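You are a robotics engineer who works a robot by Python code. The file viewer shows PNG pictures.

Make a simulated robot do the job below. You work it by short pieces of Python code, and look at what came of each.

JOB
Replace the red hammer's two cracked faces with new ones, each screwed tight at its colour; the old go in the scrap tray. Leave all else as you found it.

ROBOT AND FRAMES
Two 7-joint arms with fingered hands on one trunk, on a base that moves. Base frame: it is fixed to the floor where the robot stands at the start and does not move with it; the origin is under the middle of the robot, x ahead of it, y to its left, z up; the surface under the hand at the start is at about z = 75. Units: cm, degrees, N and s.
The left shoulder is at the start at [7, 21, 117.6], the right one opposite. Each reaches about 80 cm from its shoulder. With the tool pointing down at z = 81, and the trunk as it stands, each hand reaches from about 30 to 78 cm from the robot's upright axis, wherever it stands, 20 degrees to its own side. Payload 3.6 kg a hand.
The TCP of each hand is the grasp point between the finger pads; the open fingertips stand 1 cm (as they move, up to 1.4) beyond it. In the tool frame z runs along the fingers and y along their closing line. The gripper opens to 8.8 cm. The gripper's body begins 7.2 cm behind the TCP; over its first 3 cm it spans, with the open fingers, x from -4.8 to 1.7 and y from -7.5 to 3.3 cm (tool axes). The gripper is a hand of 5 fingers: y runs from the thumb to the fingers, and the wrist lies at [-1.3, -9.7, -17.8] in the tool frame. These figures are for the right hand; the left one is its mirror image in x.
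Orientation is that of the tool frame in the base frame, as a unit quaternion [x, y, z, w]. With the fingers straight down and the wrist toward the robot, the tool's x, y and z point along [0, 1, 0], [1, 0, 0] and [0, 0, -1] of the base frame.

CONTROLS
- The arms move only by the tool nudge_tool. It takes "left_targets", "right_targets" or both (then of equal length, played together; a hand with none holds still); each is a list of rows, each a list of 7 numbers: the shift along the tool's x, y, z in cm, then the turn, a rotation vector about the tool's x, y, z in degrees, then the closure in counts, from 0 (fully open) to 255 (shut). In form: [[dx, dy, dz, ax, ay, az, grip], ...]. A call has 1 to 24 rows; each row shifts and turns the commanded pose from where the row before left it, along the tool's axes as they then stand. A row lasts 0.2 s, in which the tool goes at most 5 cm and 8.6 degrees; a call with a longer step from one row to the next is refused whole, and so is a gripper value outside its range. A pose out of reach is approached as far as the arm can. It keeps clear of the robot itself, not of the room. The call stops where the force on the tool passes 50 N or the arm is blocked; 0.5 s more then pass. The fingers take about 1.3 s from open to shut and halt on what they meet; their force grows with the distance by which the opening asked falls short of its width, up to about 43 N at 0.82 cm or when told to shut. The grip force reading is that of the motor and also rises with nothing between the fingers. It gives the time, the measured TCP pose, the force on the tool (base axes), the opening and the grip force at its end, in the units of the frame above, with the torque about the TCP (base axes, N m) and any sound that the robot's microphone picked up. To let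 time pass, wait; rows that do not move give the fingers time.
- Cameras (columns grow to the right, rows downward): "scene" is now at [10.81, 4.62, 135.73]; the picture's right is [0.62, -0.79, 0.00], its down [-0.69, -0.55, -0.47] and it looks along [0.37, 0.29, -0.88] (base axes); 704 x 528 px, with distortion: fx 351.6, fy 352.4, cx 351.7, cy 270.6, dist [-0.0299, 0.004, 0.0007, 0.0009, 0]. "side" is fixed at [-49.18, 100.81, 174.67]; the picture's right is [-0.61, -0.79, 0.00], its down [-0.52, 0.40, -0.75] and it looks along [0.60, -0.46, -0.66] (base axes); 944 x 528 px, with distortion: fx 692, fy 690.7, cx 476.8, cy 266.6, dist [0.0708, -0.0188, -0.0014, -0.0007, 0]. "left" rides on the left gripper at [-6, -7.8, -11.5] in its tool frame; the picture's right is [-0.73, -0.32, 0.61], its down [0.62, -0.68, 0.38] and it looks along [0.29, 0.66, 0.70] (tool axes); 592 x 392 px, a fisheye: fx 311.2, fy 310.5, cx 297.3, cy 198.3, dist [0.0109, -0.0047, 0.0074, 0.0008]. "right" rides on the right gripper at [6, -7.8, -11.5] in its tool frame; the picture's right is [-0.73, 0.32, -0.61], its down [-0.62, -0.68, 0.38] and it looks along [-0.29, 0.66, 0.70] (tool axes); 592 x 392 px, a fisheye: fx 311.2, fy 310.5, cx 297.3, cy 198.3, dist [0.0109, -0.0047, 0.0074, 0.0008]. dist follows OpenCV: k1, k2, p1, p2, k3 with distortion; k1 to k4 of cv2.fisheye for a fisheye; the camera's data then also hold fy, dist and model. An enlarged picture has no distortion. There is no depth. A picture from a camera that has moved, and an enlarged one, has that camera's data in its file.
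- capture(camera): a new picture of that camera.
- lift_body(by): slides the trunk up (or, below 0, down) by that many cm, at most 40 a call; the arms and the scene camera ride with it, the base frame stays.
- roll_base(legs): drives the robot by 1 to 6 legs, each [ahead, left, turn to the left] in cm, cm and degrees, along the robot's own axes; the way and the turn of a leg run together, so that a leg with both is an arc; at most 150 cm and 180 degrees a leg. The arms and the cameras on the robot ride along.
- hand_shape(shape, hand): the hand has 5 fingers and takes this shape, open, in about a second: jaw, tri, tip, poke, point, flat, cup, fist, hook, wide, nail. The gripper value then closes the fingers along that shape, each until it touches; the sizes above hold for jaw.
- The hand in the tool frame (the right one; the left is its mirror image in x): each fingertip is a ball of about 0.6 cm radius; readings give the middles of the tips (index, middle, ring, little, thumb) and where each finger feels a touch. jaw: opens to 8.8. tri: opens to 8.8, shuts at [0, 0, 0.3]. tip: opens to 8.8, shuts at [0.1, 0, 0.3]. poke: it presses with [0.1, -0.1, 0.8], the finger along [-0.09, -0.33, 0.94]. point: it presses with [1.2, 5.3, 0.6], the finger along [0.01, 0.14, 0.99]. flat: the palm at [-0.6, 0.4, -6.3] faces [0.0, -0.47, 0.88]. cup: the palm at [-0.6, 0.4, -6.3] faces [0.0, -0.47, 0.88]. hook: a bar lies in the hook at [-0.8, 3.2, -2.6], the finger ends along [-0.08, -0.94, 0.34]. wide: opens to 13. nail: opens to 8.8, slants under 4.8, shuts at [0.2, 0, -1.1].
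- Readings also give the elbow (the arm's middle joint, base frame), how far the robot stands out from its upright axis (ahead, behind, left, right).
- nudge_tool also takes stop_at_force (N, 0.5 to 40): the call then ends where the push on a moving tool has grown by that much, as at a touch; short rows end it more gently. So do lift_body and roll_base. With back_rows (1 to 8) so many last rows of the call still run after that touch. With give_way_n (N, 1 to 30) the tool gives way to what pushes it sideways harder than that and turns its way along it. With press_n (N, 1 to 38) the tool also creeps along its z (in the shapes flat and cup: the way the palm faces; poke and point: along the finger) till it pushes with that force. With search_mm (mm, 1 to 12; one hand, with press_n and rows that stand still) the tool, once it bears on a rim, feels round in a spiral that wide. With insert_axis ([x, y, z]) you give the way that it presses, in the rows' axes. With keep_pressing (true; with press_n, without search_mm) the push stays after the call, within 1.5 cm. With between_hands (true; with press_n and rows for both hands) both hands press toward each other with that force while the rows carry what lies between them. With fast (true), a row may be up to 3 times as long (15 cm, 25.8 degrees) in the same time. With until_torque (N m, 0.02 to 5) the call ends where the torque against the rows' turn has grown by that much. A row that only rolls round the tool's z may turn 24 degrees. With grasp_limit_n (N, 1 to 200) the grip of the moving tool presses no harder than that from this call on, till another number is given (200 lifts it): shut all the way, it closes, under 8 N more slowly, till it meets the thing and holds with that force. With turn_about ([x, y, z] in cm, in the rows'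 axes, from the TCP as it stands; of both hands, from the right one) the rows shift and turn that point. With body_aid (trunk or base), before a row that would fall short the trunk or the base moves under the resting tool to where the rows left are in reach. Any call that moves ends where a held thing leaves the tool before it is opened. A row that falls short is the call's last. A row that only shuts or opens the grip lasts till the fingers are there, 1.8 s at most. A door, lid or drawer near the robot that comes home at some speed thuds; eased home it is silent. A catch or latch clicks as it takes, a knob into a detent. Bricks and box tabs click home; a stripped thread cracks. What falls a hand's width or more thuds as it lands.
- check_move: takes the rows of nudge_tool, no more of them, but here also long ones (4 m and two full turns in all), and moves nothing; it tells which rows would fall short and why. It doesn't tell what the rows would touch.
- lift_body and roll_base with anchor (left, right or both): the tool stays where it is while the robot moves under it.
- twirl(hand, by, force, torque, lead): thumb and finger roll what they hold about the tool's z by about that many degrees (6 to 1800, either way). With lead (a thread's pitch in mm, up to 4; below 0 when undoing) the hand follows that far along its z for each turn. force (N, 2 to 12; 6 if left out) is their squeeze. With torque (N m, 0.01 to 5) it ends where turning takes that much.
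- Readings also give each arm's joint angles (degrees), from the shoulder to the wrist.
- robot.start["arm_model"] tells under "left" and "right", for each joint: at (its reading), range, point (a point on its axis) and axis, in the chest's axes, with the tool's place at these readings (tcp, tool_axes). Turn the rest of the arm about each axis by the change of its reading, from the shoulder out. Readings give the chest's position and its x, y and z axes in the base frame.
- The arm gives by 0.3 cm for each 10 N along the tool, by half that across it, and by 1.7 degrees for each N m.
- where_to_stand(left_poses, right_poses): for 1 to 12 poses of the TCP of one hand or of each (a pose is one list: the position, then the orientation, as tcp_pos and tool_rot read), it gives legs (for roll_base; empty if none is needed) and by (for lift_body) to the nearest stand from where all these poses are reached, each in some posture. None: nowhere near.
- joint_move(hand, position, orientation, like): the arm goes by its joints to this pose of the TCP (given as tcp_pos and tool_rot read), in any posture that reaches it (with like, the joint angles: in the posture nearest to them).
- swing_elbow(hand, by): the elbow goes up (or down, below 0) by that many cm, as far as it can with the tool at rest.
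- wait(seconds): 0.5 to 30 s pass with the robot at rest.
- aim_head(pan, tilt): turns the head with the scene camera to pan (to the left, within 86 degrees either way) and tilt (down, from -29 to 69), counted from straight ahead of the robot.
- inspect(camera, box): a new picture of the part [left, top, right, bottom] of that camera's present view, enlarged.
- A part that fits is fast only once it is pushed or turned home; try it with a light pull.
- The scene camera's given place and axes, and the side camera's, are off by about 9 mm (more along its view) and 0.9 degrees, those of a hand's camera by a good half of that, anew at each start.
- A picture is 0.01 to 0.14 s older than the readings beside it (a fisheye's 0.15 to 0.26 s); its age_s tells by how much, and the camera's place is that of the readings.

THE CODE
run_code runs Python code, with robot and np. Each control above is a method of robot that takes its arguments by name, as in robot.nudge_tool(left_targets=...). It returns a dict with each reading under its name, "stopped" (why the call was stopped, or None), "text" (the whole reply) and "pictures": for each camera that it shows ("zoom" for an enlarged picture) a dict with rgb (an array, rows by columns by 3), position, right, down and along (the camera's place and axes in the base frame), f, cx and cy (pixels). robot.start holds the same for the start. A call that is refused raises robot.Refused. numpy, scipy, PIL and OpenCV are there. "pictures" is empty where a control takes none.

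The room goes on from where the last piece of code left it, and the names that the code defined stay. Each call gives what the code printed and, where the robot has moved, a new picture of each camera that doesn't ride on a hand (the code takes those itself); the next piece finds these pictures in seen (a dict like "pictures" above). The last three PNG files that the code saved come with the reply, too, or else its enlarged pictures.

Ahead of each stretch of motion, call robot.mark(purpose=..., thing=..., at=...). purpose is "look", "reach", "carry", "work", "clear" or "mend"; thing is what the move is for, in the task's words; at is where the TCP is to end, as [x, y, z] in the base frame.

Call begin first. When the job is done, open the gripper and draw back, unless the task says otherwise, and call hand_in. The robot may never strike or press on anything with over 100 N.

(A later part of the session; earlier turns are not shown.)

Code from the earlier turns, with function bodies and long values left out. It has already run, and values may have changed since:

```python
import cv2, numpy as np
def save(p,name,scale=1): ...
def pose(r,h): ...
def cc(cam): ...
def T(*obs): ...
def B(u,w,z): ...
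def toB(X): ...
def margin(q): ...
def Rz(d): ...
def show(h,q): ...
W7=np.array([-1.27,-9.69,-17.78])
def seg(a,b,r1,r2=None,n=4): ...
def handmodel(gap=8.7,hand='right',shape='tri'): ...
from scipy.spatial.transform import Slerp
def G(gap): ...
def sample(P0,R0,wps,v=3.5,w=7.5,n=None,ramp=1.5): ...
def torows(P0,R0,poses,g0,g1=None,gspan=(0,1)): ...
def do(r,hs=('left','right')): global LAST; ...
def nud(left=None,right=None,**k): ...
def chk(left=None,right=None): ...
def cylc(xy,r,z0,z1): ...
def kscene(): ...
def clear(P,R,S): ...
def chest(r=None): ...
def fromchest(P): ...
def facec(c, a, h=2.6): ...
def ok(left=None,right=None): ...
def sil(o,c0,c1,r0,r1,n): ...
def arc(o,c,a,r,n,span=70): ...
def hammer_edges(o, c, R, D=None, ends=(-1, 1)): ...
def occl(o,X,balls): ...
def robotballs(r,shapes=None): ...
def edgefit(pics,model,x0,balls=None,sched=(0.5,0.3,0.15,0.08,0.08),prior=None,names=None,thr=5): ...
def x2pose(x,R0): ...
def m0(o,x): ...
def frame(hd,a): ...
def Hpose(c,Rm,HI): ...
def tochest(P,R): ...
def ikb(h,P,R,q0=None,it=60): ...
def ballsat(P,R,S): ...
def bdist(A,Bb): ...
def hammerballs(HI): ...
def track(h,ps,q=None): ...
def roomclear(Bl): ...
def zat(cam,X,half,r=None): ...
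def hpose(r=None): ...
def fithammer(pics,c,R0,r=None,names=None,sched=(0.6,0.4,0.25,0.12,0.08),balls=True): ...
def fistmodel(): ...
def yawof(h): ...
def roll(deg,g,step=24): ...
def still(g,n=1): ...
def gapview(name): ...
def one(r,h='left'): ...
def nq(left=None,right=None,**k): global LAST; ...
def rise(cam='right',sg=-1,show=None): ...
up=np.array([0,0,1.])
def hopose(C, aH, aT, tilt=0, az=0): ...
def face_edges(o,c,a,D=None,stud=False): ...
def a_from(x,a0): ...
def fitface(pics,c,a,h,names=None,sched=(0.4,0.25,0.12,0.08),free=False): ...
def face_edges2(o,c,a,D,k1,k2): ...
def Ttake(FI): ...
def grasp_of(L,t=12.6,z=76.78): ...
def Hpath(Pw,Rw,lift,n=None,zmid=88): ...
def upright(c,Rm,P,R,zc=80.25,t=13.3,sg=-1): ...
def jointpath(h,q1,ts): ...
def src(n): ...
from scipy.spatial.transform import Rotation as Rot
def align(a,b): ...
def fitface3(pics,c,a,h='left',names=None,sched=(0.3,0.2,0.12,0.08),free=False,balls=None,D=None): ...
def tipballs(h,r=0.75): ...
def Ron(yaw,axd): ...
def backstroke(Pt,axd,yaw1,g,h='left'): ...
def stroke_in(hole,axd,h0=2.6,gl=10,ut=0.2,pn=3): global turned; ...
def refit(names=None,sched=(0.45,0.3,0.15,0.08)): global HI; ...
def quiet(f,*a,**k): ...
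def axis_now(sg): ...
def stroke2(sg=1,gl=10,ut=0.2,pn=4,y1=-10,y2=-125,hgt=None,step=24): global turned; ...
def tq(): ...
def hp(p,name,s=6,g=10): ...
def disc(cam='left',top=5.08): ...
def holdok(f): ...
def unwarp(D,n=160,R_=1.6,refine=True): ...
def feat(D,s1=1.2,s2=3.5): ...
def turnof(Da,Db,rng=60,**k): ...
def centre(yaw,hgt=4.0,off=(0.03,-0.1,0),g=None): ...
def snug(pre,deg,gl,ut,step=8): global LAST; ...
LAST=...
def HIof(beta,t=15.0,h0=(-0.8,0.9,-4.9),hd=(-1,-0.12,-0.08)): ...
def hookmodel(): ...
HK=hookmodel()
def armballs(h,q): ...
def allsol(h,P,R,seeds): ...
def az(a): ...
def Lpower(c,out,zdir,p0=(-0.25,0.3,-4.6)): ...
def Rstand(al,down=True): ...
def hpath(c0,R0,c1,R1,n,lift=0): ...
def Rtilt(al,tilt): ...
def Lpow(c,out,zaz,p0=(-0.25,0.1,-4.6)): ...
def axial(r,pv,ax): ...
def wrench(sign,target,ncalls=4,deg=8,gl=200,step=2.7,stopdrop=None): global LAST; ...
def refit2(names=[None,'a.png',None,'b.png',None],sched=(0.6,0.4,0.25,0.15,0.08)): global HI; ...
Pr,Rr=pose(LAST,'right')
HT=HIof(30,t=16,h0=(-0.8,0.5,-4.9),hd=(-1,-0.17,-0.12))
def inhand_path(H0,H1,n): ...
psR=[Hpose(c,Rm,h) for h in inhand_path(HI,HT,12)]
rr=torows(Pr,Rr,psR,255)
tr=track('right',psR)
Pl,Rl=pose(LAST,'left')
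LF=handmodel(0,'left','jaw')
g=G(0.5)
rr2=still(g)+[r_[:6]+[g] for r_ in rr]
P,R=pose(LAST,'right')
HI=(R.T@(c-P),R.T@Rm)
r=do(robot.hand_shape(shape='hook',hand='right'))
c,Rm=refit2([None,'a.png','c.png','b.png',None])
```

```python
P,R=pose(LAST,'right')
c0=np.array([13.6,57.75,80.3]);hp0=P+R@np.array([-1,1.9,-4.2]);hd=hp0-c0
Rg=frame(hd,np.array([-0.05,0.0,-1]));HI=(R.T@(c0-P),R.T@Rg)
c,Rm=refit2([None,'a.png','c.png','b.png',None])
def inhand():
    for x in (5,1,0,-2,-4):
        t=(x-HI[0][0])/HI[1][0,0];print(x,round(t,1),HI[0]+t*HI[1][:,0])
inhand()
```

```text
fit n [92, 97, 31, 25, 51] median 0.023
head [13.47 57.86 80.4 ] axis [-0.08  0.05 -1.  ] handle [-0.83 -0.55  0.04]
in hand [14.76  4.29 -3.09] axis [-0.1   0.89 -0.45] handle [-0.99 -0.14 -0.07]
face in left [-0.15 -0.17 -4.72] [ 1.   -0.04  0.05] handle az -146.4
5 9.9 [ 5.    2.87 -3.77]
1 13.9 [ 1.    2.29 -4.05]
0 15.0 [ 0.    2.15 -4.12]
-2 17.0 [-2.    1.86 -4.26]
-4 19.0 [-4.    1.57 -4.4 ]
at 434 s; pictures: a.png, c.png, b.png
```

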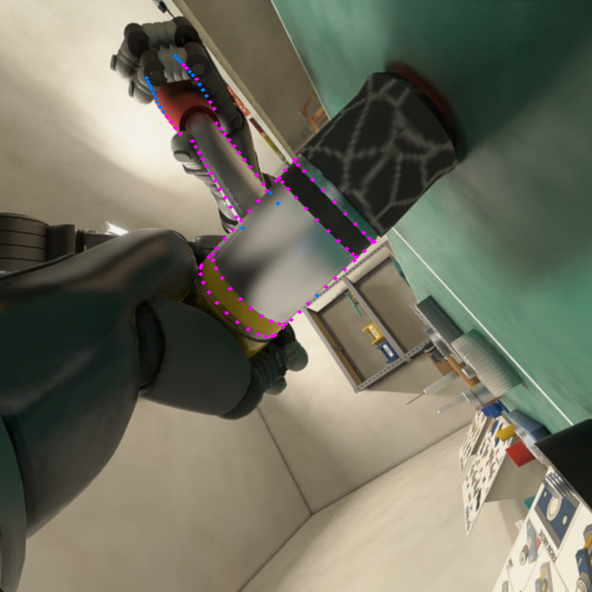

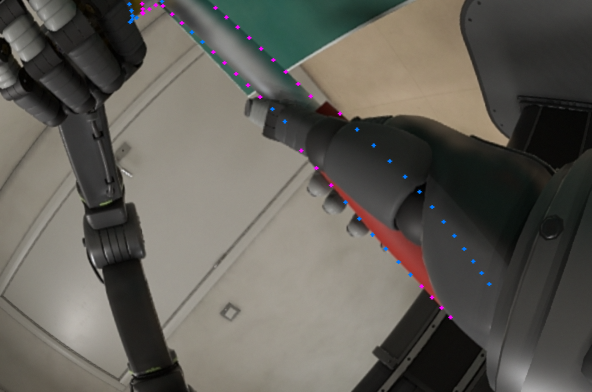

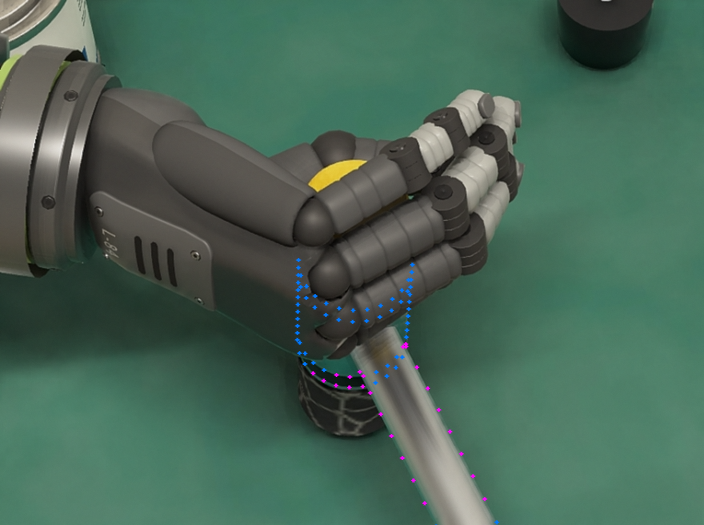

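```python
r=nud(right=still(255),grasp_limit_n=200);print(r['right_fingertips'],r['left_force'],r['left_ft_torque'])
P,R=pose(LAST,'right')
c0=np.array([13.5,57.8,80.35]);hp0=P+R@np.array([-1,1.2,-4.6]);hd=hp0-c0
Rg=frame(hd,np.array([-0.08,0.05,-1]));HI=(R.T@(c0-P),R.T@Rg)
c,Rm=refit2([None,'a.png','c.png','b.png',None],sched=(0.8,0.5,0.3,0.15,0.08));inhand()
```

```text
t 434.8 stopped: None
  right [-0.07, 51.7, 84.9] F [1.0, 0.6, 4.7] T [0.56, -1.17, -0.15] gap 3.16 gf 43.1 q [35.1, 48.1, -84.0, 98.1, -26.5, 50.0, -125.5] el [-3.83, 10.46, 99.1]
   > left_mean force: [-2.14, -1.65, 1.59]
   > left_touch: [[-0.86, 1.69, -4.51], -, -, -, [-0.3, -1.55, -4.81]]
   > right_mean force: [0.25, 0.71, 6.73]
   > right_touch: [[0.94, 3.3, -4.64], [-0.82, 3.09, -4.78], [-2.49, 2.92, -5.01], [-3.99, 2.26, -3.23], [5.04, 2.31, -3.29]]
   > right joints allow a turn about the tool's z of: [50.0, -70.0]
   > robot x, y, heading: [-30.27, 49.03, 8.5]
[[0.7, 2.12, -1.86], [-0.91, 1.57, -1.78], [-2.34, 1.62, -1.93], [-3.85, 1.65, -2.78], [5.32, 2.42, -2.63]] [-2.8, -1.9, 2.5] [-0.06, 0.21, 0.36]
fit n [94, 95, 27, 30, 51] median 0.023
head [13.52 57.89 80.42] axis [-0.08  0.05 -1.  ] handle [-0.83 -0.56  0.04]
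in hand [14.63  4.45 -3.02] axis [-0.11  0.88 -0.46] handle [-0.98 -0.16 -0.07]
face in left [-0.18  0.04 -4.58] [ 1.   -0.04  0.04] handle az -146.2
5 9.8 [ 5.    2.87 -3.72]
1 13.9 [ 1.    2.21 -4.02]
0 14.9 [ 0.    2.05 -4.09]
-2 16.9 [-2.    1.72 -4.24]
-4 18.9 [-4.    1.39 -4.39]
at 435 s; pictures: scene, side, a.png, c.png, b.png
```

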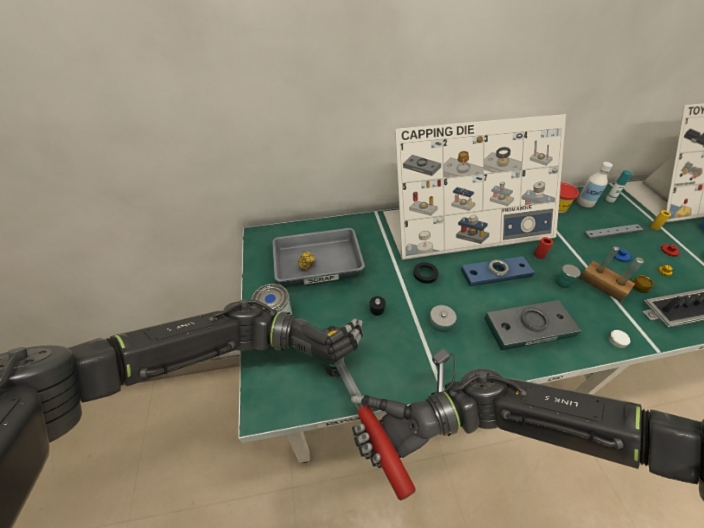

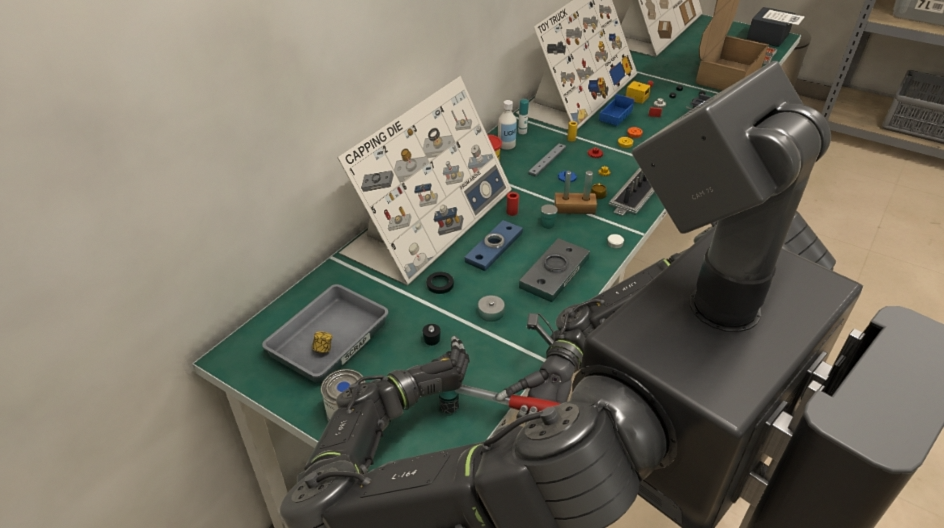

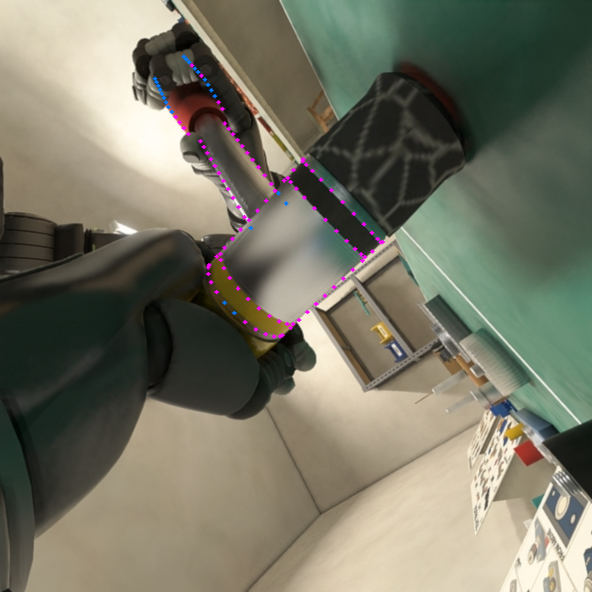

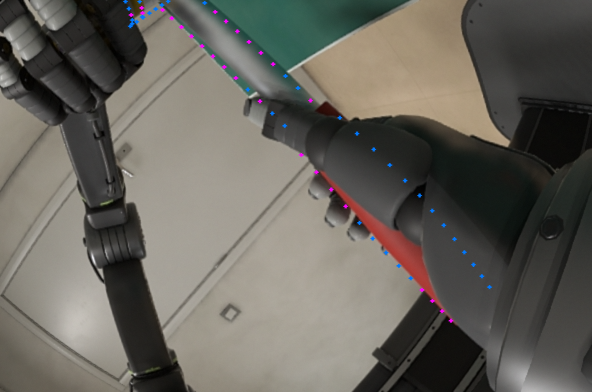

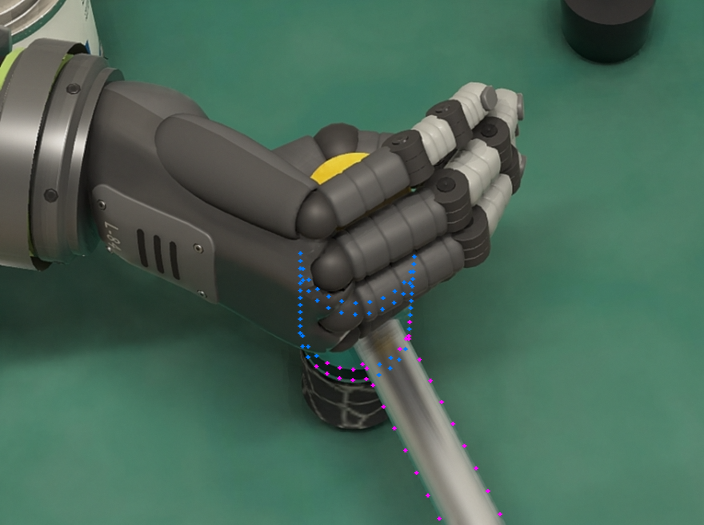

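```python
Pl,Rl=pose(LAST,'left');Pr,Rr=pose(LAST,'right')
Rw=Rz(12)@Rl
Pw=Pl+np.array([-6,10,12])
psL=sample(Pl,Rl,[(Pl+up*4.5,Rl),(Pw,Rw)],n=9)
ll=still(G(5.5))+torows(Pl,Rl,psL,G(5.5),0,(0.4,1))
psR=[(Pr,Rr)]*5+sample(Pr,Rr,[(Pr+up*6,Rr)],n=5)
rr=torows(Pr,Rr,psR,255)
LM=handmodel(6,'left','jaw');HBl=hammerballs(HI)
print([round(bdist(ballsat(*a,LM),ballsat(*b,HBl)),1) for a,b in zip([(Pl,Rl)]+psL,psR)],[np.round(roomclear(ballsat(*a,LM))[:2],1).tolist() for a in psL])
robot.mark(purpose='clear',thing='new yellow face',at=list(np.round(Pw,1)))
if ok(left=ll,right=rr): r=nud(left=ll,right=rr);print(r['right_fingertips'])
c,Rm=refit2([None,'a.png','c.png','b.png',None],sched=(1.2,0.8,0.5,0.3,0.15,0.08));inhand()
```

```text
[np.float64(-0.4), np.float64(-0.4), np.float64(1.0), np.float64(3.1), np.float64(5.1), np.float64(6.0), np.float64(5.6), np.float64(5.2), np.float64(5.5), np.float64(5.7)] [[2.6, 2.7], [5.1, 2.8], [7.6, 3.4], [9.7, 5.2], [11.2, 7.3], [12.3, 9.5], [13.1, 11.8], [19.1, 14.1], [19.2, 14.9]]
t 438.6 stopped: None
  left [10.73, 64.11, 96.07] F [-0.1, 0.3, 0.2] T [-0.01, 0.0, -0.01] gap 8.72 gf 0.1 q [53.8, 66.2, -84.1, 113.3, -4.3, 39.7, -26.9] el [-18.4, 99.08, 108.69]
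  right [0.22, 51.96, 90.78] F [-1.1, -0.4, -5.0] T [-0.05, 0.28, -0.01] gap 0.58 gf 42.9 q [41.8, 53.3, -85.5, 109.1, -25.7, 46.0, -115.8] el [-3.01, 8.78, 102.18]
   > right_touch: [[0.92, 2.48, -5.44], [-0.88, -0.46, -4.48], [-2.16, -0.65, -4.7], [-3.56, -0.22, -4.85], [4.0, 1.53, -4.53]]
   > left joints allow a turn about the tool's z of: [50.0, -210.0]
   > right joints allow a turn about the tool's z of: [50.0, -80.0]
   > robot x, y, heading: [-30.27, 49.02, 8.5]
[[0.62, 0.71, -3.7], [-0.76, -0.7, -4.17], [-2.18, -0.71, -4.38], [-3.68, -0.12, -4.45], [5.5, 2.64, -3.07]]
fit n [82, 63, 28, 16, 26] median 0.038
head [12.66 58.24 85.95] axis [-0.35  0.34 -0.88] handle [-0.74 -0.67  0.04]
in hand [13.91  4.34 -2.31] axis [-0.17  0.98 -0.08] handle [-0.96 -0.19 -0.22]
face in left [-6.51  3.2   7.44] [0.89 0.01 0.45] handle az -138.0
5 9.3 [ 5.    2.62 -4.36]
1 13.5 [ 1.    1.84 -5.29]
0 14.5 [ 0.    1.65 -5.52]
-2 16.6 [-2.    1.26 -5.98]
-4 18.7 [-4.    0.88 -6.44]
at 439 s; pictures: scene, side, a.png, c.png, b.png
```

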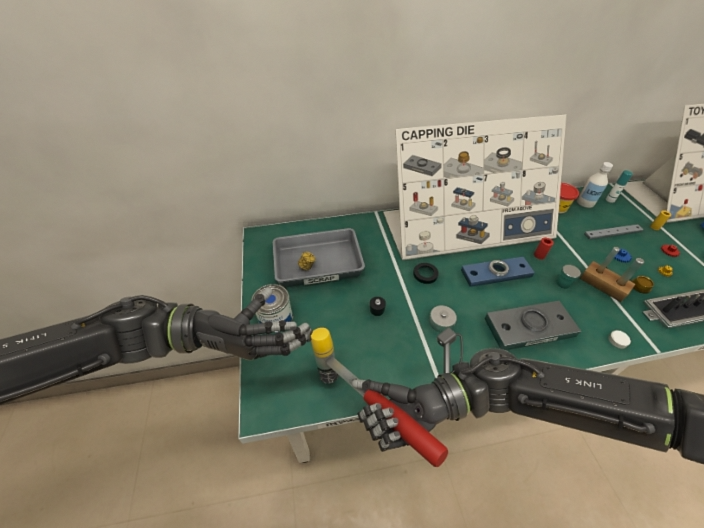

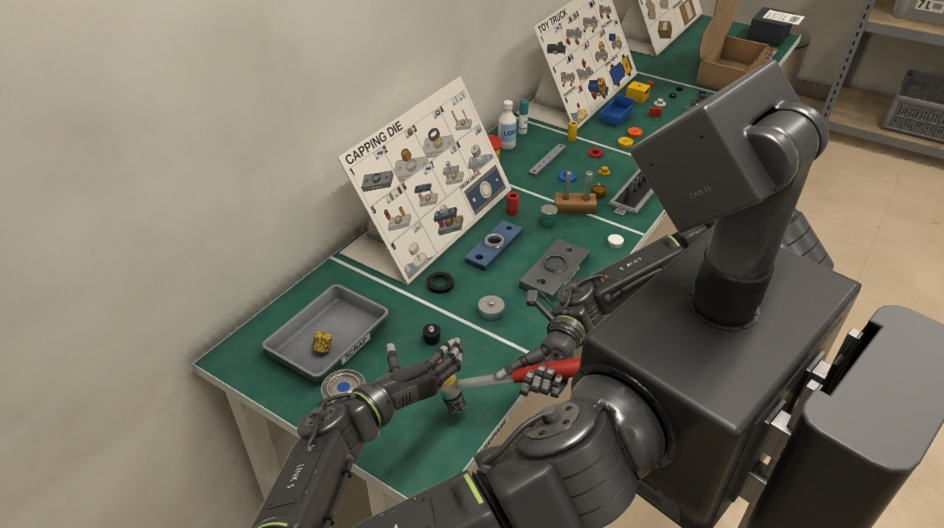

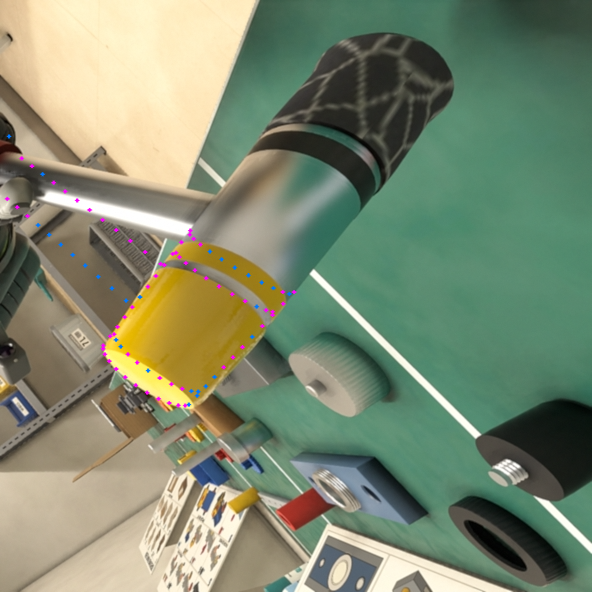

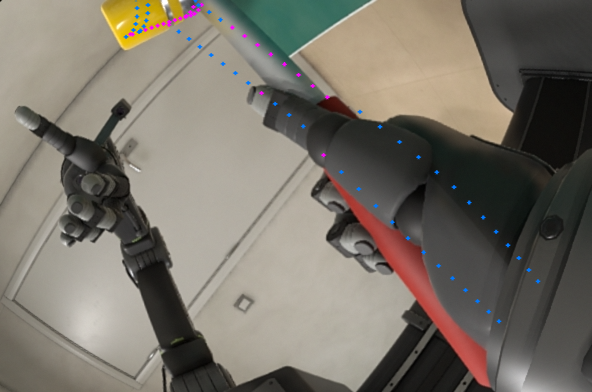

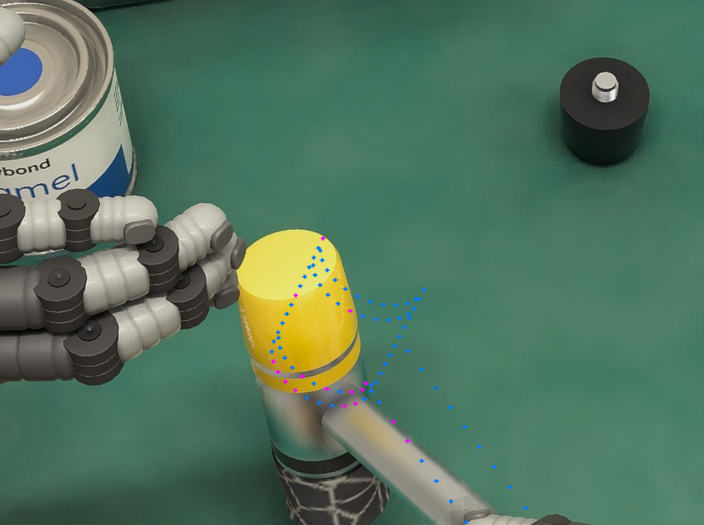

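```python
pl=cc('left');pr=cc('right');zs=zat('scene',np.array([8,55,85.]),12);zd=zat('side',np.array([8,55,85.]),12)
save(pl,'l.png',1.6);save(zs,'s.png');save(zd,'d.png')
```

```text
at 439 s; pictures: l.png, s.png, d.png
```

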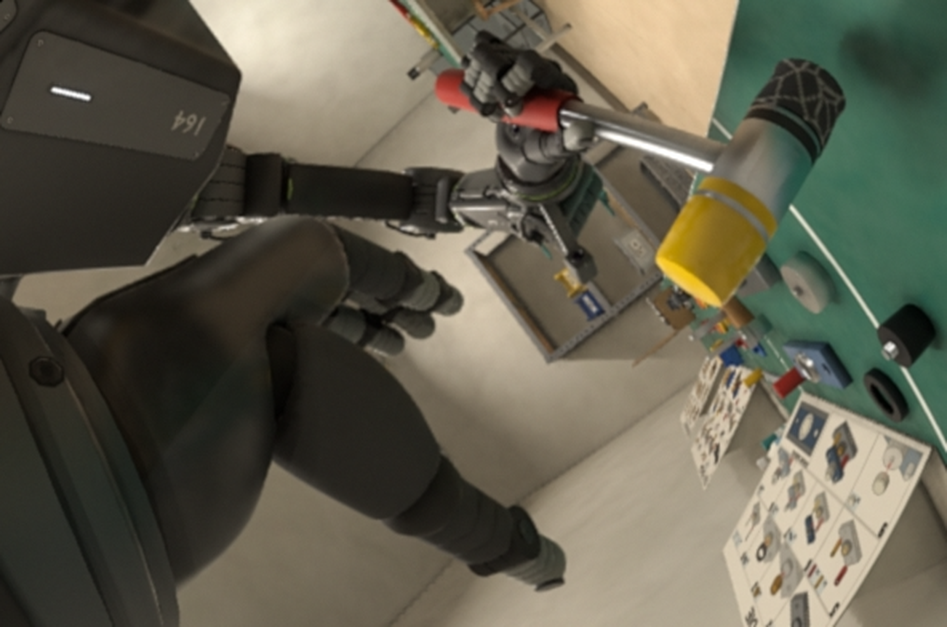

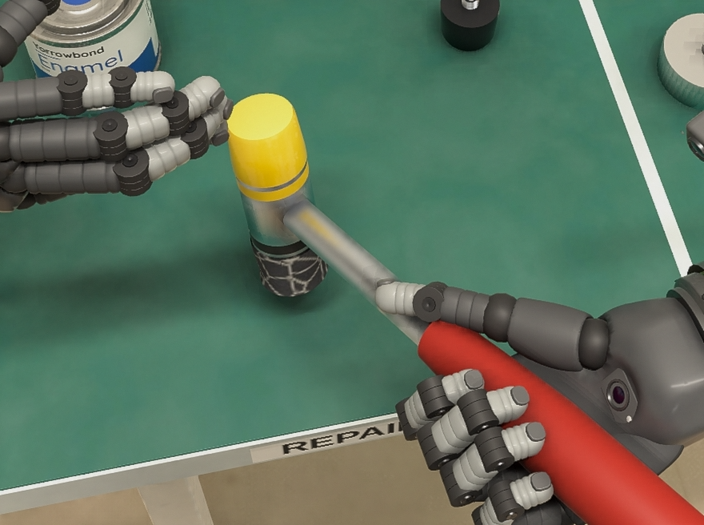

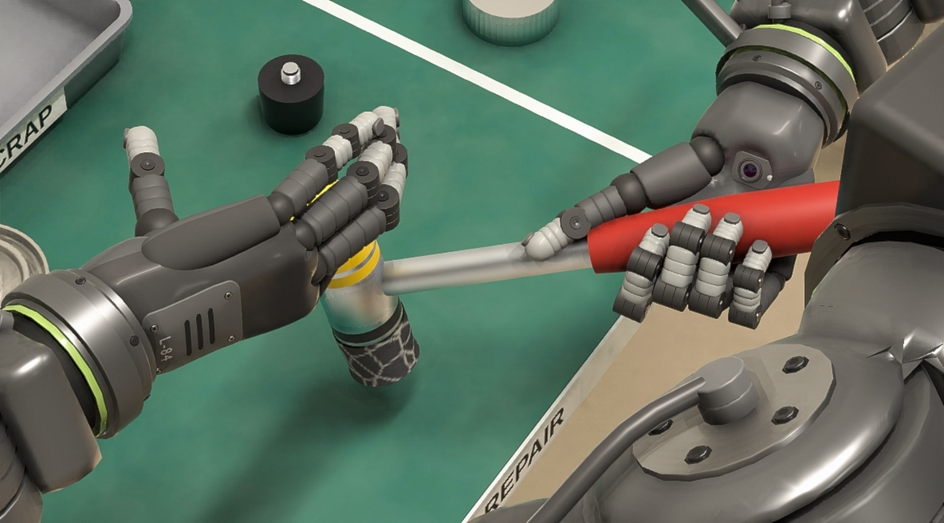

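```python
top=T((zs,261,116),(pl,688/1.6,282/1.6));red=T((zs,432,338),(zd,594,250));bot=T((zs,292,277),(zd,386,366));print(top,red,bot)
a=bot[0]-top[0];a/=np.linalg.norm(a);c0=top[0]+a*5.2;hd=red[0]-c0;print(c0,a,np.linalg.norm(hd))
ps=[pl,zat('left',c0,7),pr,zs,zd]
HI=fithammer(ps,c0,frame(hd,a),names=[None,'a.png',None,'b.png','c.png'],sched=(0.6,0.4,0.25,0.15,0.08));inhand()
c,Rm=hpose();print(LAST['right_touch'],LAST['right_fingertips'])
```

```text
(array([12.8 , 59.96, 88.28]), [0.02, 0.02]) (array([ 4.31, 51.21, 86.72]), [0.03, 0.03]) (array([10.03, 58.56, 78.18]), [0.07, 0.07])
[11.44 59.27 83.31] [-0.26 -0.13 -0.96] 11.28911259052281
fit n [97, 89, 40, 90, 85] median 0.021
head [11.57 59.25 83.34] axis [-0.23 -0.16 -0.96] handle [-0.62 -0.73  0.27]
in hand [13.34  7.28 -2.52] axis [-0.28  0.79 -0.55] handle [-0.88 -0.44 -0.19]
5 9.5 [ 5.    3.07 -4.32]
1 14.1 [ 1.    1.05 -5.19]
0 15.2 [ 0.    0.55 -5.4 ]
-2 17.5 [-2.   -0.46 -5.83]
-4 19.8 [-4.   -1.47 -6.27]
[[0.92, 2.48, -5.44], [-0.88, -0.46, -4.48], [-2.16, -0.65, -4.7], [-3.56, -0.22, -4.85], [4.0, 1.53, -4.53]] [[0.62, 0.71, -3.7], [-0.76, -0.7, -4.17], [-2.18, -0.71, -4.38], [-3.68, -0.12, -4.45], [5.5, 2.64, -3.07]]
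at 439 s; pictures: a.png, b.png, c.png
```

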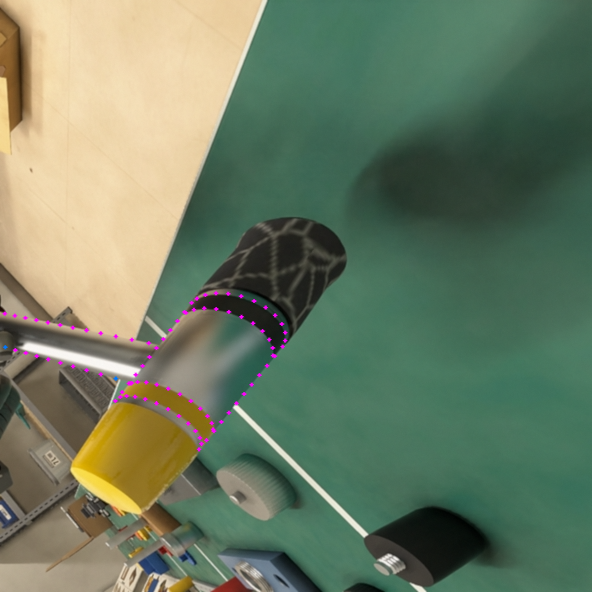

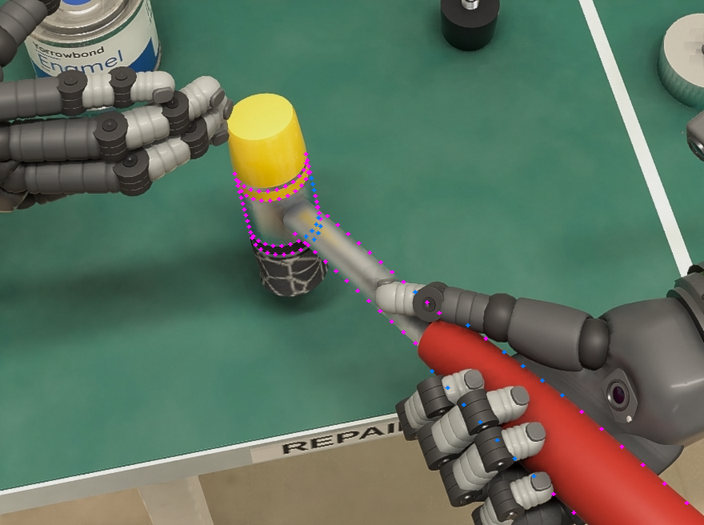

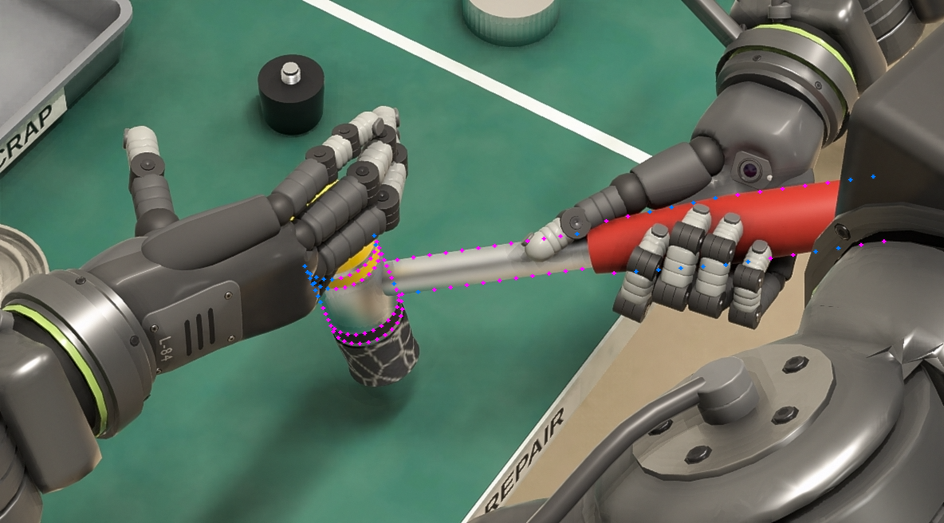

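```python
def hookmodel():
    t=np.array(LAST['right_fingertips'])
    S=seg([0.8,-2.2,-7.5],[2.6,-0.6,-5.6],1.5,1.1)+seg([2.6,-0.6,-5.6],t[4],1.0,0.65,6)
    for x,tp in zip((0.5,-0.95,-2.4,-3.8),t[:4]):
        S+=seg([x,2.4,-6.4],[x,3.3,-3.2],1.0)+seg([x,3.3,-3.2],[x,1.0,-2.4],0.95,0.8,3)+seg([x,1.0,-2.4],tp,0.8,0.65,3)
    return np.vstack([S,handmodel(0,'right','jaw')[48:]])
HK=hookmodel();qR=np.array(LAST['right_joint angles']);HBl=hammerballs(HI)
def trunkclear(Bl):
    c,Rc=chest();X=(Bl[:,:3]-c)@Rc
    return (np.linalg.norm(np.maximum(np.abs(X-[0,0,-20])-[14,15,32],0),axis=1)-Bl[:,3]).min()
for al in (50,60,70,80,90):
    for (u,w) in ((20,7),(20,11),(20,15)):
        P,R=Hpose(B(u,w,80.3),Rstand(al,False),HI)
        q,e=ikb('right',P,R,[-22,10,-35,100,75,48,-78],it=80)
        print(al,u,w,'clear %.1f arm %.1f'%(roomclear(ballsat(P,R,HK))[0],roomclear(armballs('right',q))[0]),show('right',q),'e %.1f'%e,'TCP',np.round(toB(P),1),'wrist',np.round(toB(P+R@W7),1),'trunk %.1f'%trunkclear(ballsat(P,R,HBl)))
```

```text
50 20 7 clear 3.5 arm 99.0 [  -29     5   -37   101    66    64   -88] m 17 el    -6   -22   -28 e 0.0 TCP [31.1 -3.2 76.9] wrist [ 20.1 -20.1  79.3] trunk 8.3
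50 20 11 clear 2.9 arm 99.0 [  -22     4   -38    98    71    64   -92] m 17 el    -3   -22   -29 e 0.0 TCP [31.1  0.8 76.9] wrist [ 20.1 -16.1  79.3] trunk 12.2
50 20 15 clear 2.6 arm 99.0 [  -15     3   -39    93    76    64   -94] m 17 el     1   -21   -30 e 0.0 TCP [31.1  4.8 76.9] wrist [ 20.1 -12.1  79.3] trunk 16.1
60 20 7 clear 3.3 arm 99.0 [  -29    11   -34   105    67    53   -85] m 28 el    -6   -25   -28 e 0.0 TCP [32.7 -1.1 76.9] wrist [ 24.8 -19.6  79.3] trunk 11.5
60 20 11 clear 2.6 arm 99.0 [  -22     9   -34   101    72    51   -89] m 30 el    -3   -24   -29 e 0.0 TCP [32.7  2.9 76.9] wrist [ 24.8 -15.6  79.3] trunk 15.3
60 20 15 clear 2.6 arm 99.0 [  -15     8   -35    97    77    51   -91] m 30 el     1   -24   -30 e 0.0 TCP [32.7  6.9 76.9] wrist [ 24.8 -11.6  79.3] trunk 19.1
70 20 7 clear 3.1 arm 99.0 [  -24    21   -35   106    73    46   -83] m 35 el    -3   -30   -28 e 0.0 TCP [33.9  1.2 76.9] wrist [ 29.4 -18.4  79.3] trunk 15.4
70 20 11 clear 2.6 arm 99.0 [  -18    18   -34   102    76    43   -85] m 38 el    -0   -29   -29 e 0.0 TCP [33.9  5.2 76.9] wrist [ 29.4 -14.4  79.3] trunk 19.0
70 20 15 clear 2.6 arm 99.0 [  -12    15   -34    98    79    41   -87] m 38 el     3   -28   -30 e 0.0 TCP [33.9  9.2 76.9] wrist [ 29.4 -10.4  79.3] trunk 22.8
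80 20 7 clear 2.7 arm 99.0 [  -19    28   -36   105    75    39   -76] m 39 el     0   -34   -27 e 0.0 TCP [34.7  3.7 76.9] wrist [ 33.6 -16.4  79.3] trunk 19.5
80 20 11 clear 2.6 arm 99.0 [  -13    25   -35   101    77    35   -78] m 43 el     2   -32   -28 e 0.0 TCP [34.7  7.7 76.9] wrist [ 33.6 -12.4  79.3] trunk 23.1
80 20 15 clear 0.9 arm 99.0 [   -8    21   -34    96    78    32   -79] m 44 el     5   -31   -29 e 0.0 TCP [34.7 11.7 76.9] wrist [33.6 -8.4 79.3] trunk 26.8
90 20 7 clear 2.6 arm 99.0 [  -12    35   -39   103    71    33   -65] m 41 el     4   -37   -26 e 0.0 TCP [35.   6.3 76.9] wrist [ 37.5 -13.7  79.3] trunk 23.2
90 20 11 clear 2.6 arm 99.0 [   -6    31   -38    98    72    29   -65] m 46 el     6   -35   -27 e 0.0 TCP [35.  10.3 76.9] wrist [37.5 -9.7 79.3] trunk 27.0
90 20 15 clear -1.4 arm 99.0 [    0    28   -39    92    72    26   -64] m 51 el     9   -34   -28 e 0.0 TCP [35.  14.3 76.9] wrist [37.5 -5.7 79.3] trunk 30.8
at 439 s; pictures: none, as the robot has not moved
```

```python
S2=B(21,12,80.3);AL2=68
PT,RT=Hpose(S2+up*3.0,Rstand(AL2,False),HI)
qT,e=ikb('right',PT,RT,[-18,18,-34,102,76,43,-85],it=80);print(show('right',qT),qR)
Pl,Rl=pose(LAST,'left');LM=handmodel(8.7,'left','jaw')
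ts=np.linspace(0,1,13)[1:]
pp=jointpath('right',qT,ts)
def rep(pp):
    for P,R in pp:
        c_,Rm_=P+R@HI[0],R@HI[1];hb=ballsat(P,R,HBl);hk=ballsat(P,R,HK)
        print('head',np.round(toB(c_),0),'com',np.round(toB(c_+Rm_[:,0]*9.5),0),'butt',np.round(toB(c_+Rm_[:,0]*26),0),'room %.1f %.1f'%(roomclear(hb).min(),roomclear(hk).min()),'left %.1f'%min(bdist(hb,ballsat(Pl,Rl,LM)),bdist(hk,ballsat(Pl,Rl,LM))),'trunk %.0f'%trunkclear(hb),'g',np.round(R.T@-up,1))
rep(pp)
```

```text
[  -19    18   -33   109    83    43   -94] m 35 el    -1   -29   -29 [  41.8   53.3  -85.5  109.1  -25.7   46.  -115.8]
head [15.  9. 84.] com [20.  1. 87.] butt [ 28. -12.  93.] room 3.7 8.6 left 6.6 trunk 10 g [ 0.1  0.7 -0.7]
head [13.  9. 85.] com [18.  2. 89.] butt [ 26. -11.  95.] room 5.1 8.0 left 5.5 trunk 11 g [ 0.3  0.6 -0.8]
head [12.  9. 86.] com [17.  2. 90.] butt [ 26. -10.  97.] room 6.6 7.4 left 3.9 trunk 12 g [ 0.5  0.4 -0.8]
head [11. 10. 87.] com [17.  3. 91.] butt [26. -8. 99.] room 8.2 9.5 left 2.7 trunk 14 g [ 0.6  0.2 -0.8]
head [11. 10. 87.] com [17.  4. 92.] butt [ 27.  -6. 100.] room 8.5 8.1 left 2.3 trunk 15 g [ 0.7 -0.  -0.7]
head [11. 11. 88.] com [17.  5. 92.] butt [ 28.  -4. 100.] room 8.0 6.8 left 2.3 trunk 17 g [ 0.8 -0.2 -0.6]
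head [11. 11. 88.] com [18.  6. 92.] butt [30. -3. 99.] room 7.5 5.5 left 3.4 trunk 19 g [ 0.8 -0.4 -0.4]
head [12. 12. 88.] com [20.  7. 91.] butt [32. -2. 97.] room 7.3 4.4 left 3.5 trunk 20 g [ 0.8 -0.6 -0.3]
head [14. 12. 87.] com [21.  7. 90.] butt [35. -1. 94.] room 7.5 11.8 left 3.7 trunk 21 g [ 0.7 -0.7 -0.1]
head [16. 12. 86.] com [23.  7. 88.] butt [37. -2. 91.] room 5.9 10.1 left 5.1 trunk 21 g [ 0.6 -0.8  0.2]
head [18. 13. 85.] com [26.  7. 86.] butt [39. -3. 87.] room 4.1 8.0 left 7.0 trunk 21 g [ 0.4 -0.8  0.4]
head [21. 12. 83.] com [28.  6. 83.] butt [40. -5. 83.] room 2.1 5.3 left 9.7 trunk 20 g [ 0.3 -0.8  0.5]
at 439 s; pictures: none, as the robot has not moved
```

```python
Pr,Rr=pose(LAST,'right')
eu=B(1,0,0)-B(0,0,0);ew=B(0,1,0)-B(0,0,0)
wp=[(P+(eu*4+ew*5+up*1.5)*np.sin(np.pi*t)**0.8*(t<1),R) for (P,R),t in zip(pp,ts)];wp[-1]=(PT,RT)
psR=sample(Pr,Rr,wp,v=3,w=7);print(len(psR));rep(psR[1::3])
rr=torows(Pr,Rr,psR,255)
print([round(margin(q)) for q,e in track('right',psR)])
robot.mark(purpose='carry',thing='red hammer',at=list(np.round(PT,1)))
if len(rr)<=24 and ok(right=rr) and min(min(roomclear(ballsat(P,R,HBl)).min(),roomclear(ballsat(P,R,HK)).min()) for P,R in psR)>1.5:
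    r=nud(right=rr);print(r['right_fingertips'])
    c,Rm=refit2([None,'a.png','c.png','b.png',None],sched=(0.9,0.6,0.4,0.25,0.15,0.08));inhand()
```

```text
27
head [17. 10. 84.] com [21.  2. 87.] butt [ 29. -11.  92.] room 3.7 9.2 left 7.2 trunk 11 g [ 0.1  0.8 -0.6]
head [16. 12. 86.] com [20.  5. 90.] butt [29. -8. 96.] room 6.2 8.8 left 5.5 trunk 14 g [ 0.3  0.6 -0.8]
head [15. 14. 88.] com [20.  7. 92.] butt [ 29.  -5. 100.] room 8.6 8.3 left 3.6 trunk 18 g [ 0.5  0.3 -0.8]
head [15. 15. 89.] com [21.  9. 93.] butt [ 31.  -1. 101.] room 8.3 7.8 left 4.6 trunk 21 g [ 0.7 -0.  -0.7]
head [15. 16. 90.] com [22. 11. 94.] butt [ 33.   1. 101.] room 8.0 7.1 left 3.7 trunk 23 g [ 0.8 -0.3 -0.6]
head [16. 16. 89.] com [23. 11. 93.] butt [36.  3. 99.] room 7.6 6.0 left 3.0 trunk 25 g [ 0.8 -0.6 -0.3]
head [17. 16. 88.] com [25. 11. 91.] butt [38.  2. 95.] room 7.6 4.4 left 4.1 trunk 25 g [ 0.7 -0.7 -0. ]
head [19. 15. 87.] com [26. 10. 88.] butt [40.  0. 90.] room 5.8 9.9 left 6.8 trunk 24 g [ 0.5 -0.8  0.3]
head [21. 12. 84.] com [28.  6. 84.] butt [41. -4. 84.] room 2.7 6.0 left 9.4 trunk 20 g [ 0.3 -0.8  0.5]
[35, 33, 32, 32, 31, 31, 31, 32, 32, 33, 34, 35, 36, 37, 38, 39, 39, 39, 38, 38, 38, 37, 37, 37, 36, 36, 35]
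at 439 s; pictures: none, as the robot has not moved
```

```python
psR=sample(Pr,Rr,wp,v=3,w=7,n=24);rr=torows(Pr,Rr,psR,255);print(np.linalg.norm(np.array(rr)[:,3:6],axis=1).max())
if ok(right=rr):
    r=nud(right=rr);print(r['right_fingertips'])
    c,Rm=refit2([None,'a.png','c.png','b.png',None],sched=(0.9,0.6,0.4,0.25,0.15,0.08));inhand()
```

```text
7.721340430454256
t 444.5 stopped: None
  right [14.46, 41.58, 79.86] F [0.7, 0.8, -5.0] T [-0.34, -0.07, 0.02] gap 0.41 gf 42.8 q [-14.0, 24.5, -40.6, 108.5, 88.4, 51.1, -93.6] el [-23.32, 17.53, 89.3]
   > right_touch: [[0.94, 2.37, -5.42], [-0.82, -0.65, -4.63], [-2.21, -0.86, -4.7], [-3.66, -0.36, -5.01], [4.04, 1.38, -4.56]]
   > right joints allow a turn about the tool's z of: [80.0, -70.0]
   > robot x, y, heading: [-30.27, 49.03, 8.5]
[[0.63, 0.49, -3.77], [-0.82, -0.95, -4.38], [-2.15, -1.0, -4.34], [-3.69, -0.29, -4.7], [5.6, 2.78, -3.08]]
fit n [91, 94, 44, 87, 34] median 0.026
head [16.13 56.41 83.25] axis [ 0.02 -0.01  1.  ] handle [-0.39 -0.92 -0.01]
in hand [13.2   7.36 -2.39] axis [-0.3   0.8  -0.52] handle [-0.87 -0.45 -0.2 ]
face in left [-16.28   2.28   9.73] [-1.    0.01  0.01] handle az -112.7
5 9.4 [ 5.    3.1  -4.24]
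1 14.0 [ 1.    1.03 -5.15]
0 15.2 [ 0.    0.51 -5.37]
-2 17.5 [-2.   -0.53 -5.82]
-4 19.8 [-4.   -1.57 -6.27]
at 444 s; pictures: scene, side, a.png, c.png, b.png
```

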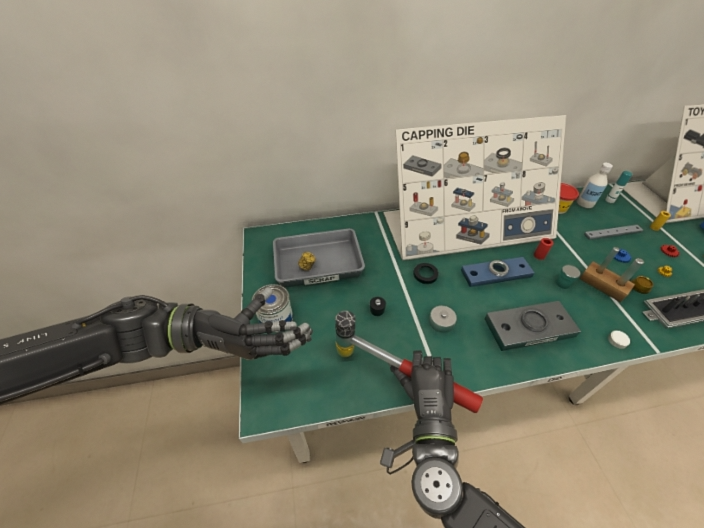

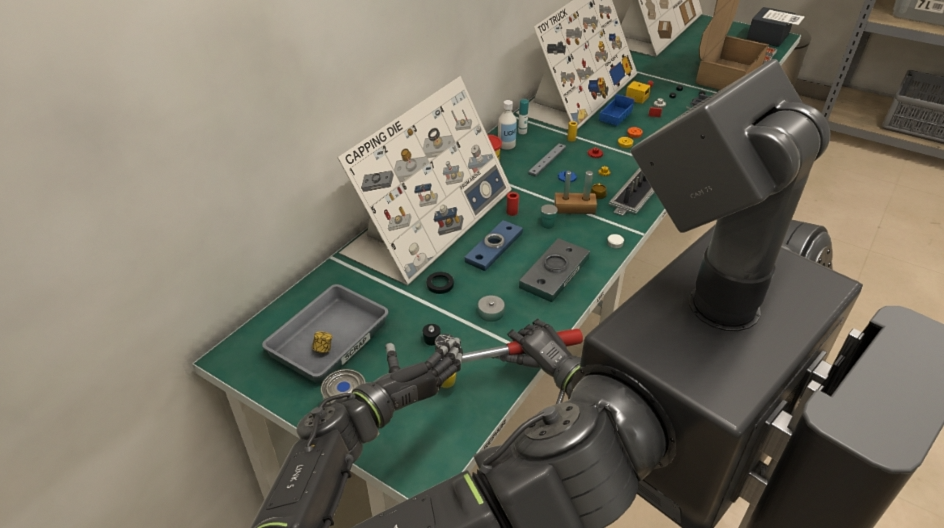

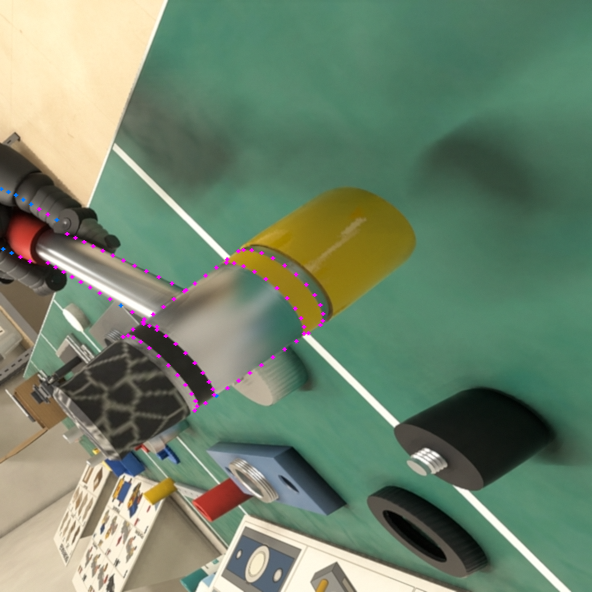

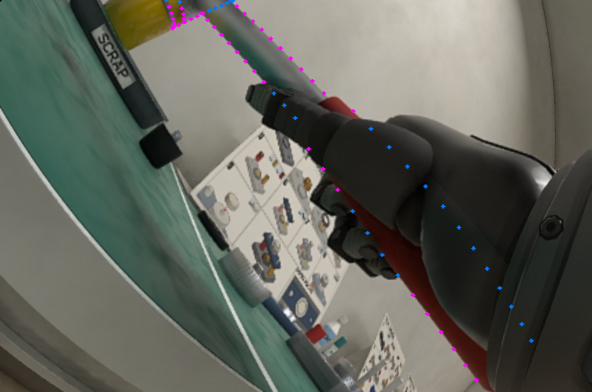

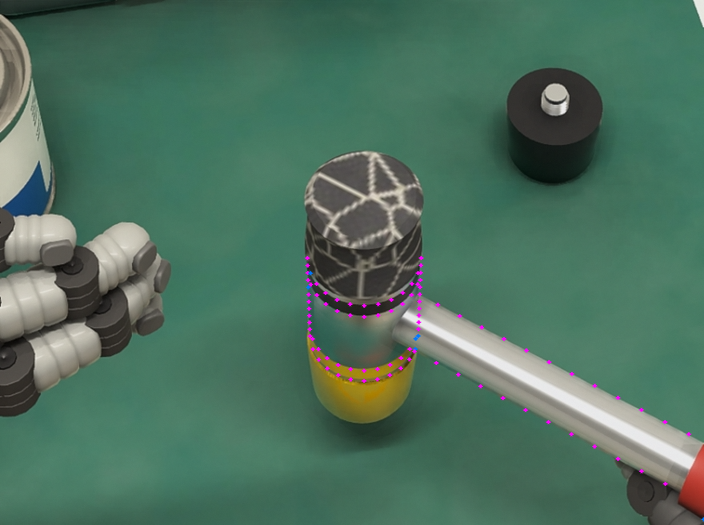

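```python
SG=-1
c,Rm=hpose();Pr,Rr=pose(LAST,'right');Pl,Rl=pose(LAST,'left')
cS=np.array([c[0],c[1],80.25]);RS=align(Rm[:,1],up)@Rm
PrT,RrT=Hpose(cS,RS,HI)
ZA=-35
Pg,Rg=Lpow(cS,up,ZA)
psL=sample(Pl,Rl,[(Pg-Rg[:,2]*8.5+up*2.5,Rg),(Pg-Rg[:,2]*6.5+up*0.4,Rg),(Pg-Rg[:,2]*3.5,Rg)],v=2.2,w=6)
psR=sample(Pr,Rr,[(PrT,RrT)],n=5);psR+=[psR[-1]]*(len(psL)-5)
LM=handmodel(8.7,'left','jaw');HBl=hammerballs(HI)
for a,b in zip(psL+[(Pg,Rg)],psR+psR[-1:]): print(np.round(a[0],1),round(bdist(ballsat(*a,LM),ballsat(*b,HBl)),1),round(bdist(ballsat(*a,LM),ballsat(*b,HK)),1),roomclear(ballsat(*a,LM))[:3])
ll=torows(Pl,Rl,psL,0);rr=torows(Pr,Rr,psR,255)
print(show('left',track('left',psL+[(Pg,Rg)])[-1][0]))
robot.mark(purpose='reach',thing='cracked black face',at=list(np.round(Pg,1)))
if ok(left=ll,right=rr) and min(roomclear(ballsat(*a,LM)).min() for a in psL)>1.2:
    nud(left=ll,right=rr);c,Rm=refit2([None,'a.png',None,'b.png',None])
```

```text
[10.7 63.8 95.6] 9.6 17.4 [18.6  14.43 25.4 ]
[10.9 62.7 93.9] 8.5 15.9 [16.93 13.51 23.83]
[11.2 61.7 92.3] 7.4 14.4 [10.54 12.45 22.21]
[11.7 60.7 90.7] 6.3 13.0 [ 9.13 11.45 20.54]
[12.2 59.8 89.1] 5.1 11.2 [ 7.66 10.56 18.83]
[12.9 58.9 87.4] 3.9 9.2 [ 6.11  9.83 17.07]
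[13.7 58.1 85.8] 3.0 7.4 [ 4.5   9.16 15.31]
[15.  57.3 84.7] 2.3 5.8 [ 3.36  8.6  13.43]
[16.6 56.2 84.2] 1.5 4.7 [ 2.93  7.13 11.58]
[17.1 55.8 84.2] 1.2 4.5 [ 2.89  6.65 11.02]
[20.  53.8 83.9] -0.2 4.6 [2.61 4.44 8.12]
[   47    35   -84    85    -8    30   -34] m 51 el    26    36   -18
t 446.9 stopped: None
  left [17.11, 55.72, 84.44] F [0.0, 0.4, -1.0] T [0.0, 0.03, 0.03] gap 8.72 gf 0.1 q [45.7, 41.6, -85.2, 92.5, -3.8, 28.2, -38.4] el [-11.18, 91.73, 100.25]
  right [14.52, 41.55, 76.92] F [0.1, 0.1, -3.4] T [-0.33, -0.08, -0.01] gap 0.41 gf 43.3 q [-12.4, 23.6, -42.3, 101.2, 83.2, 52.7, -86.6] el [-22.8, 18.19, 89.15]
   > right_touch: [[0.99, 2.31, -5.44], [-0.76, -0.64, -4.63], [-2.23, -0.9, -4.73], [-3.6, -0.31, -5.0], [4.04, 1.43, -4.61]]
   > left joints allow a turn about the tool's z of: [130.0, -230.0]
   > right joints allow a turn about the tool's z of: [80.0, -70.0]
   > robot x, y, heading: [-30.27, 49.03, 8.5]
fit n [90, 93, 46, 18, 17] median 0.02
head [16.57 56.25 80.37] axis [ 0.01 -0.02  1.  ] handle [-0.42 -0.91 -0.01]
in hand [12.99  7.7  -2.08] axis [-0.31  0.8  -0.51] handle [-0.85 -0.48 -0.22]
face in left [-0.33 -0.07 -0.63] [ 1.   -0.06 -0.05] handle az -114.8
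at 447 s; pictures: scene, side, a.png, b.png
```

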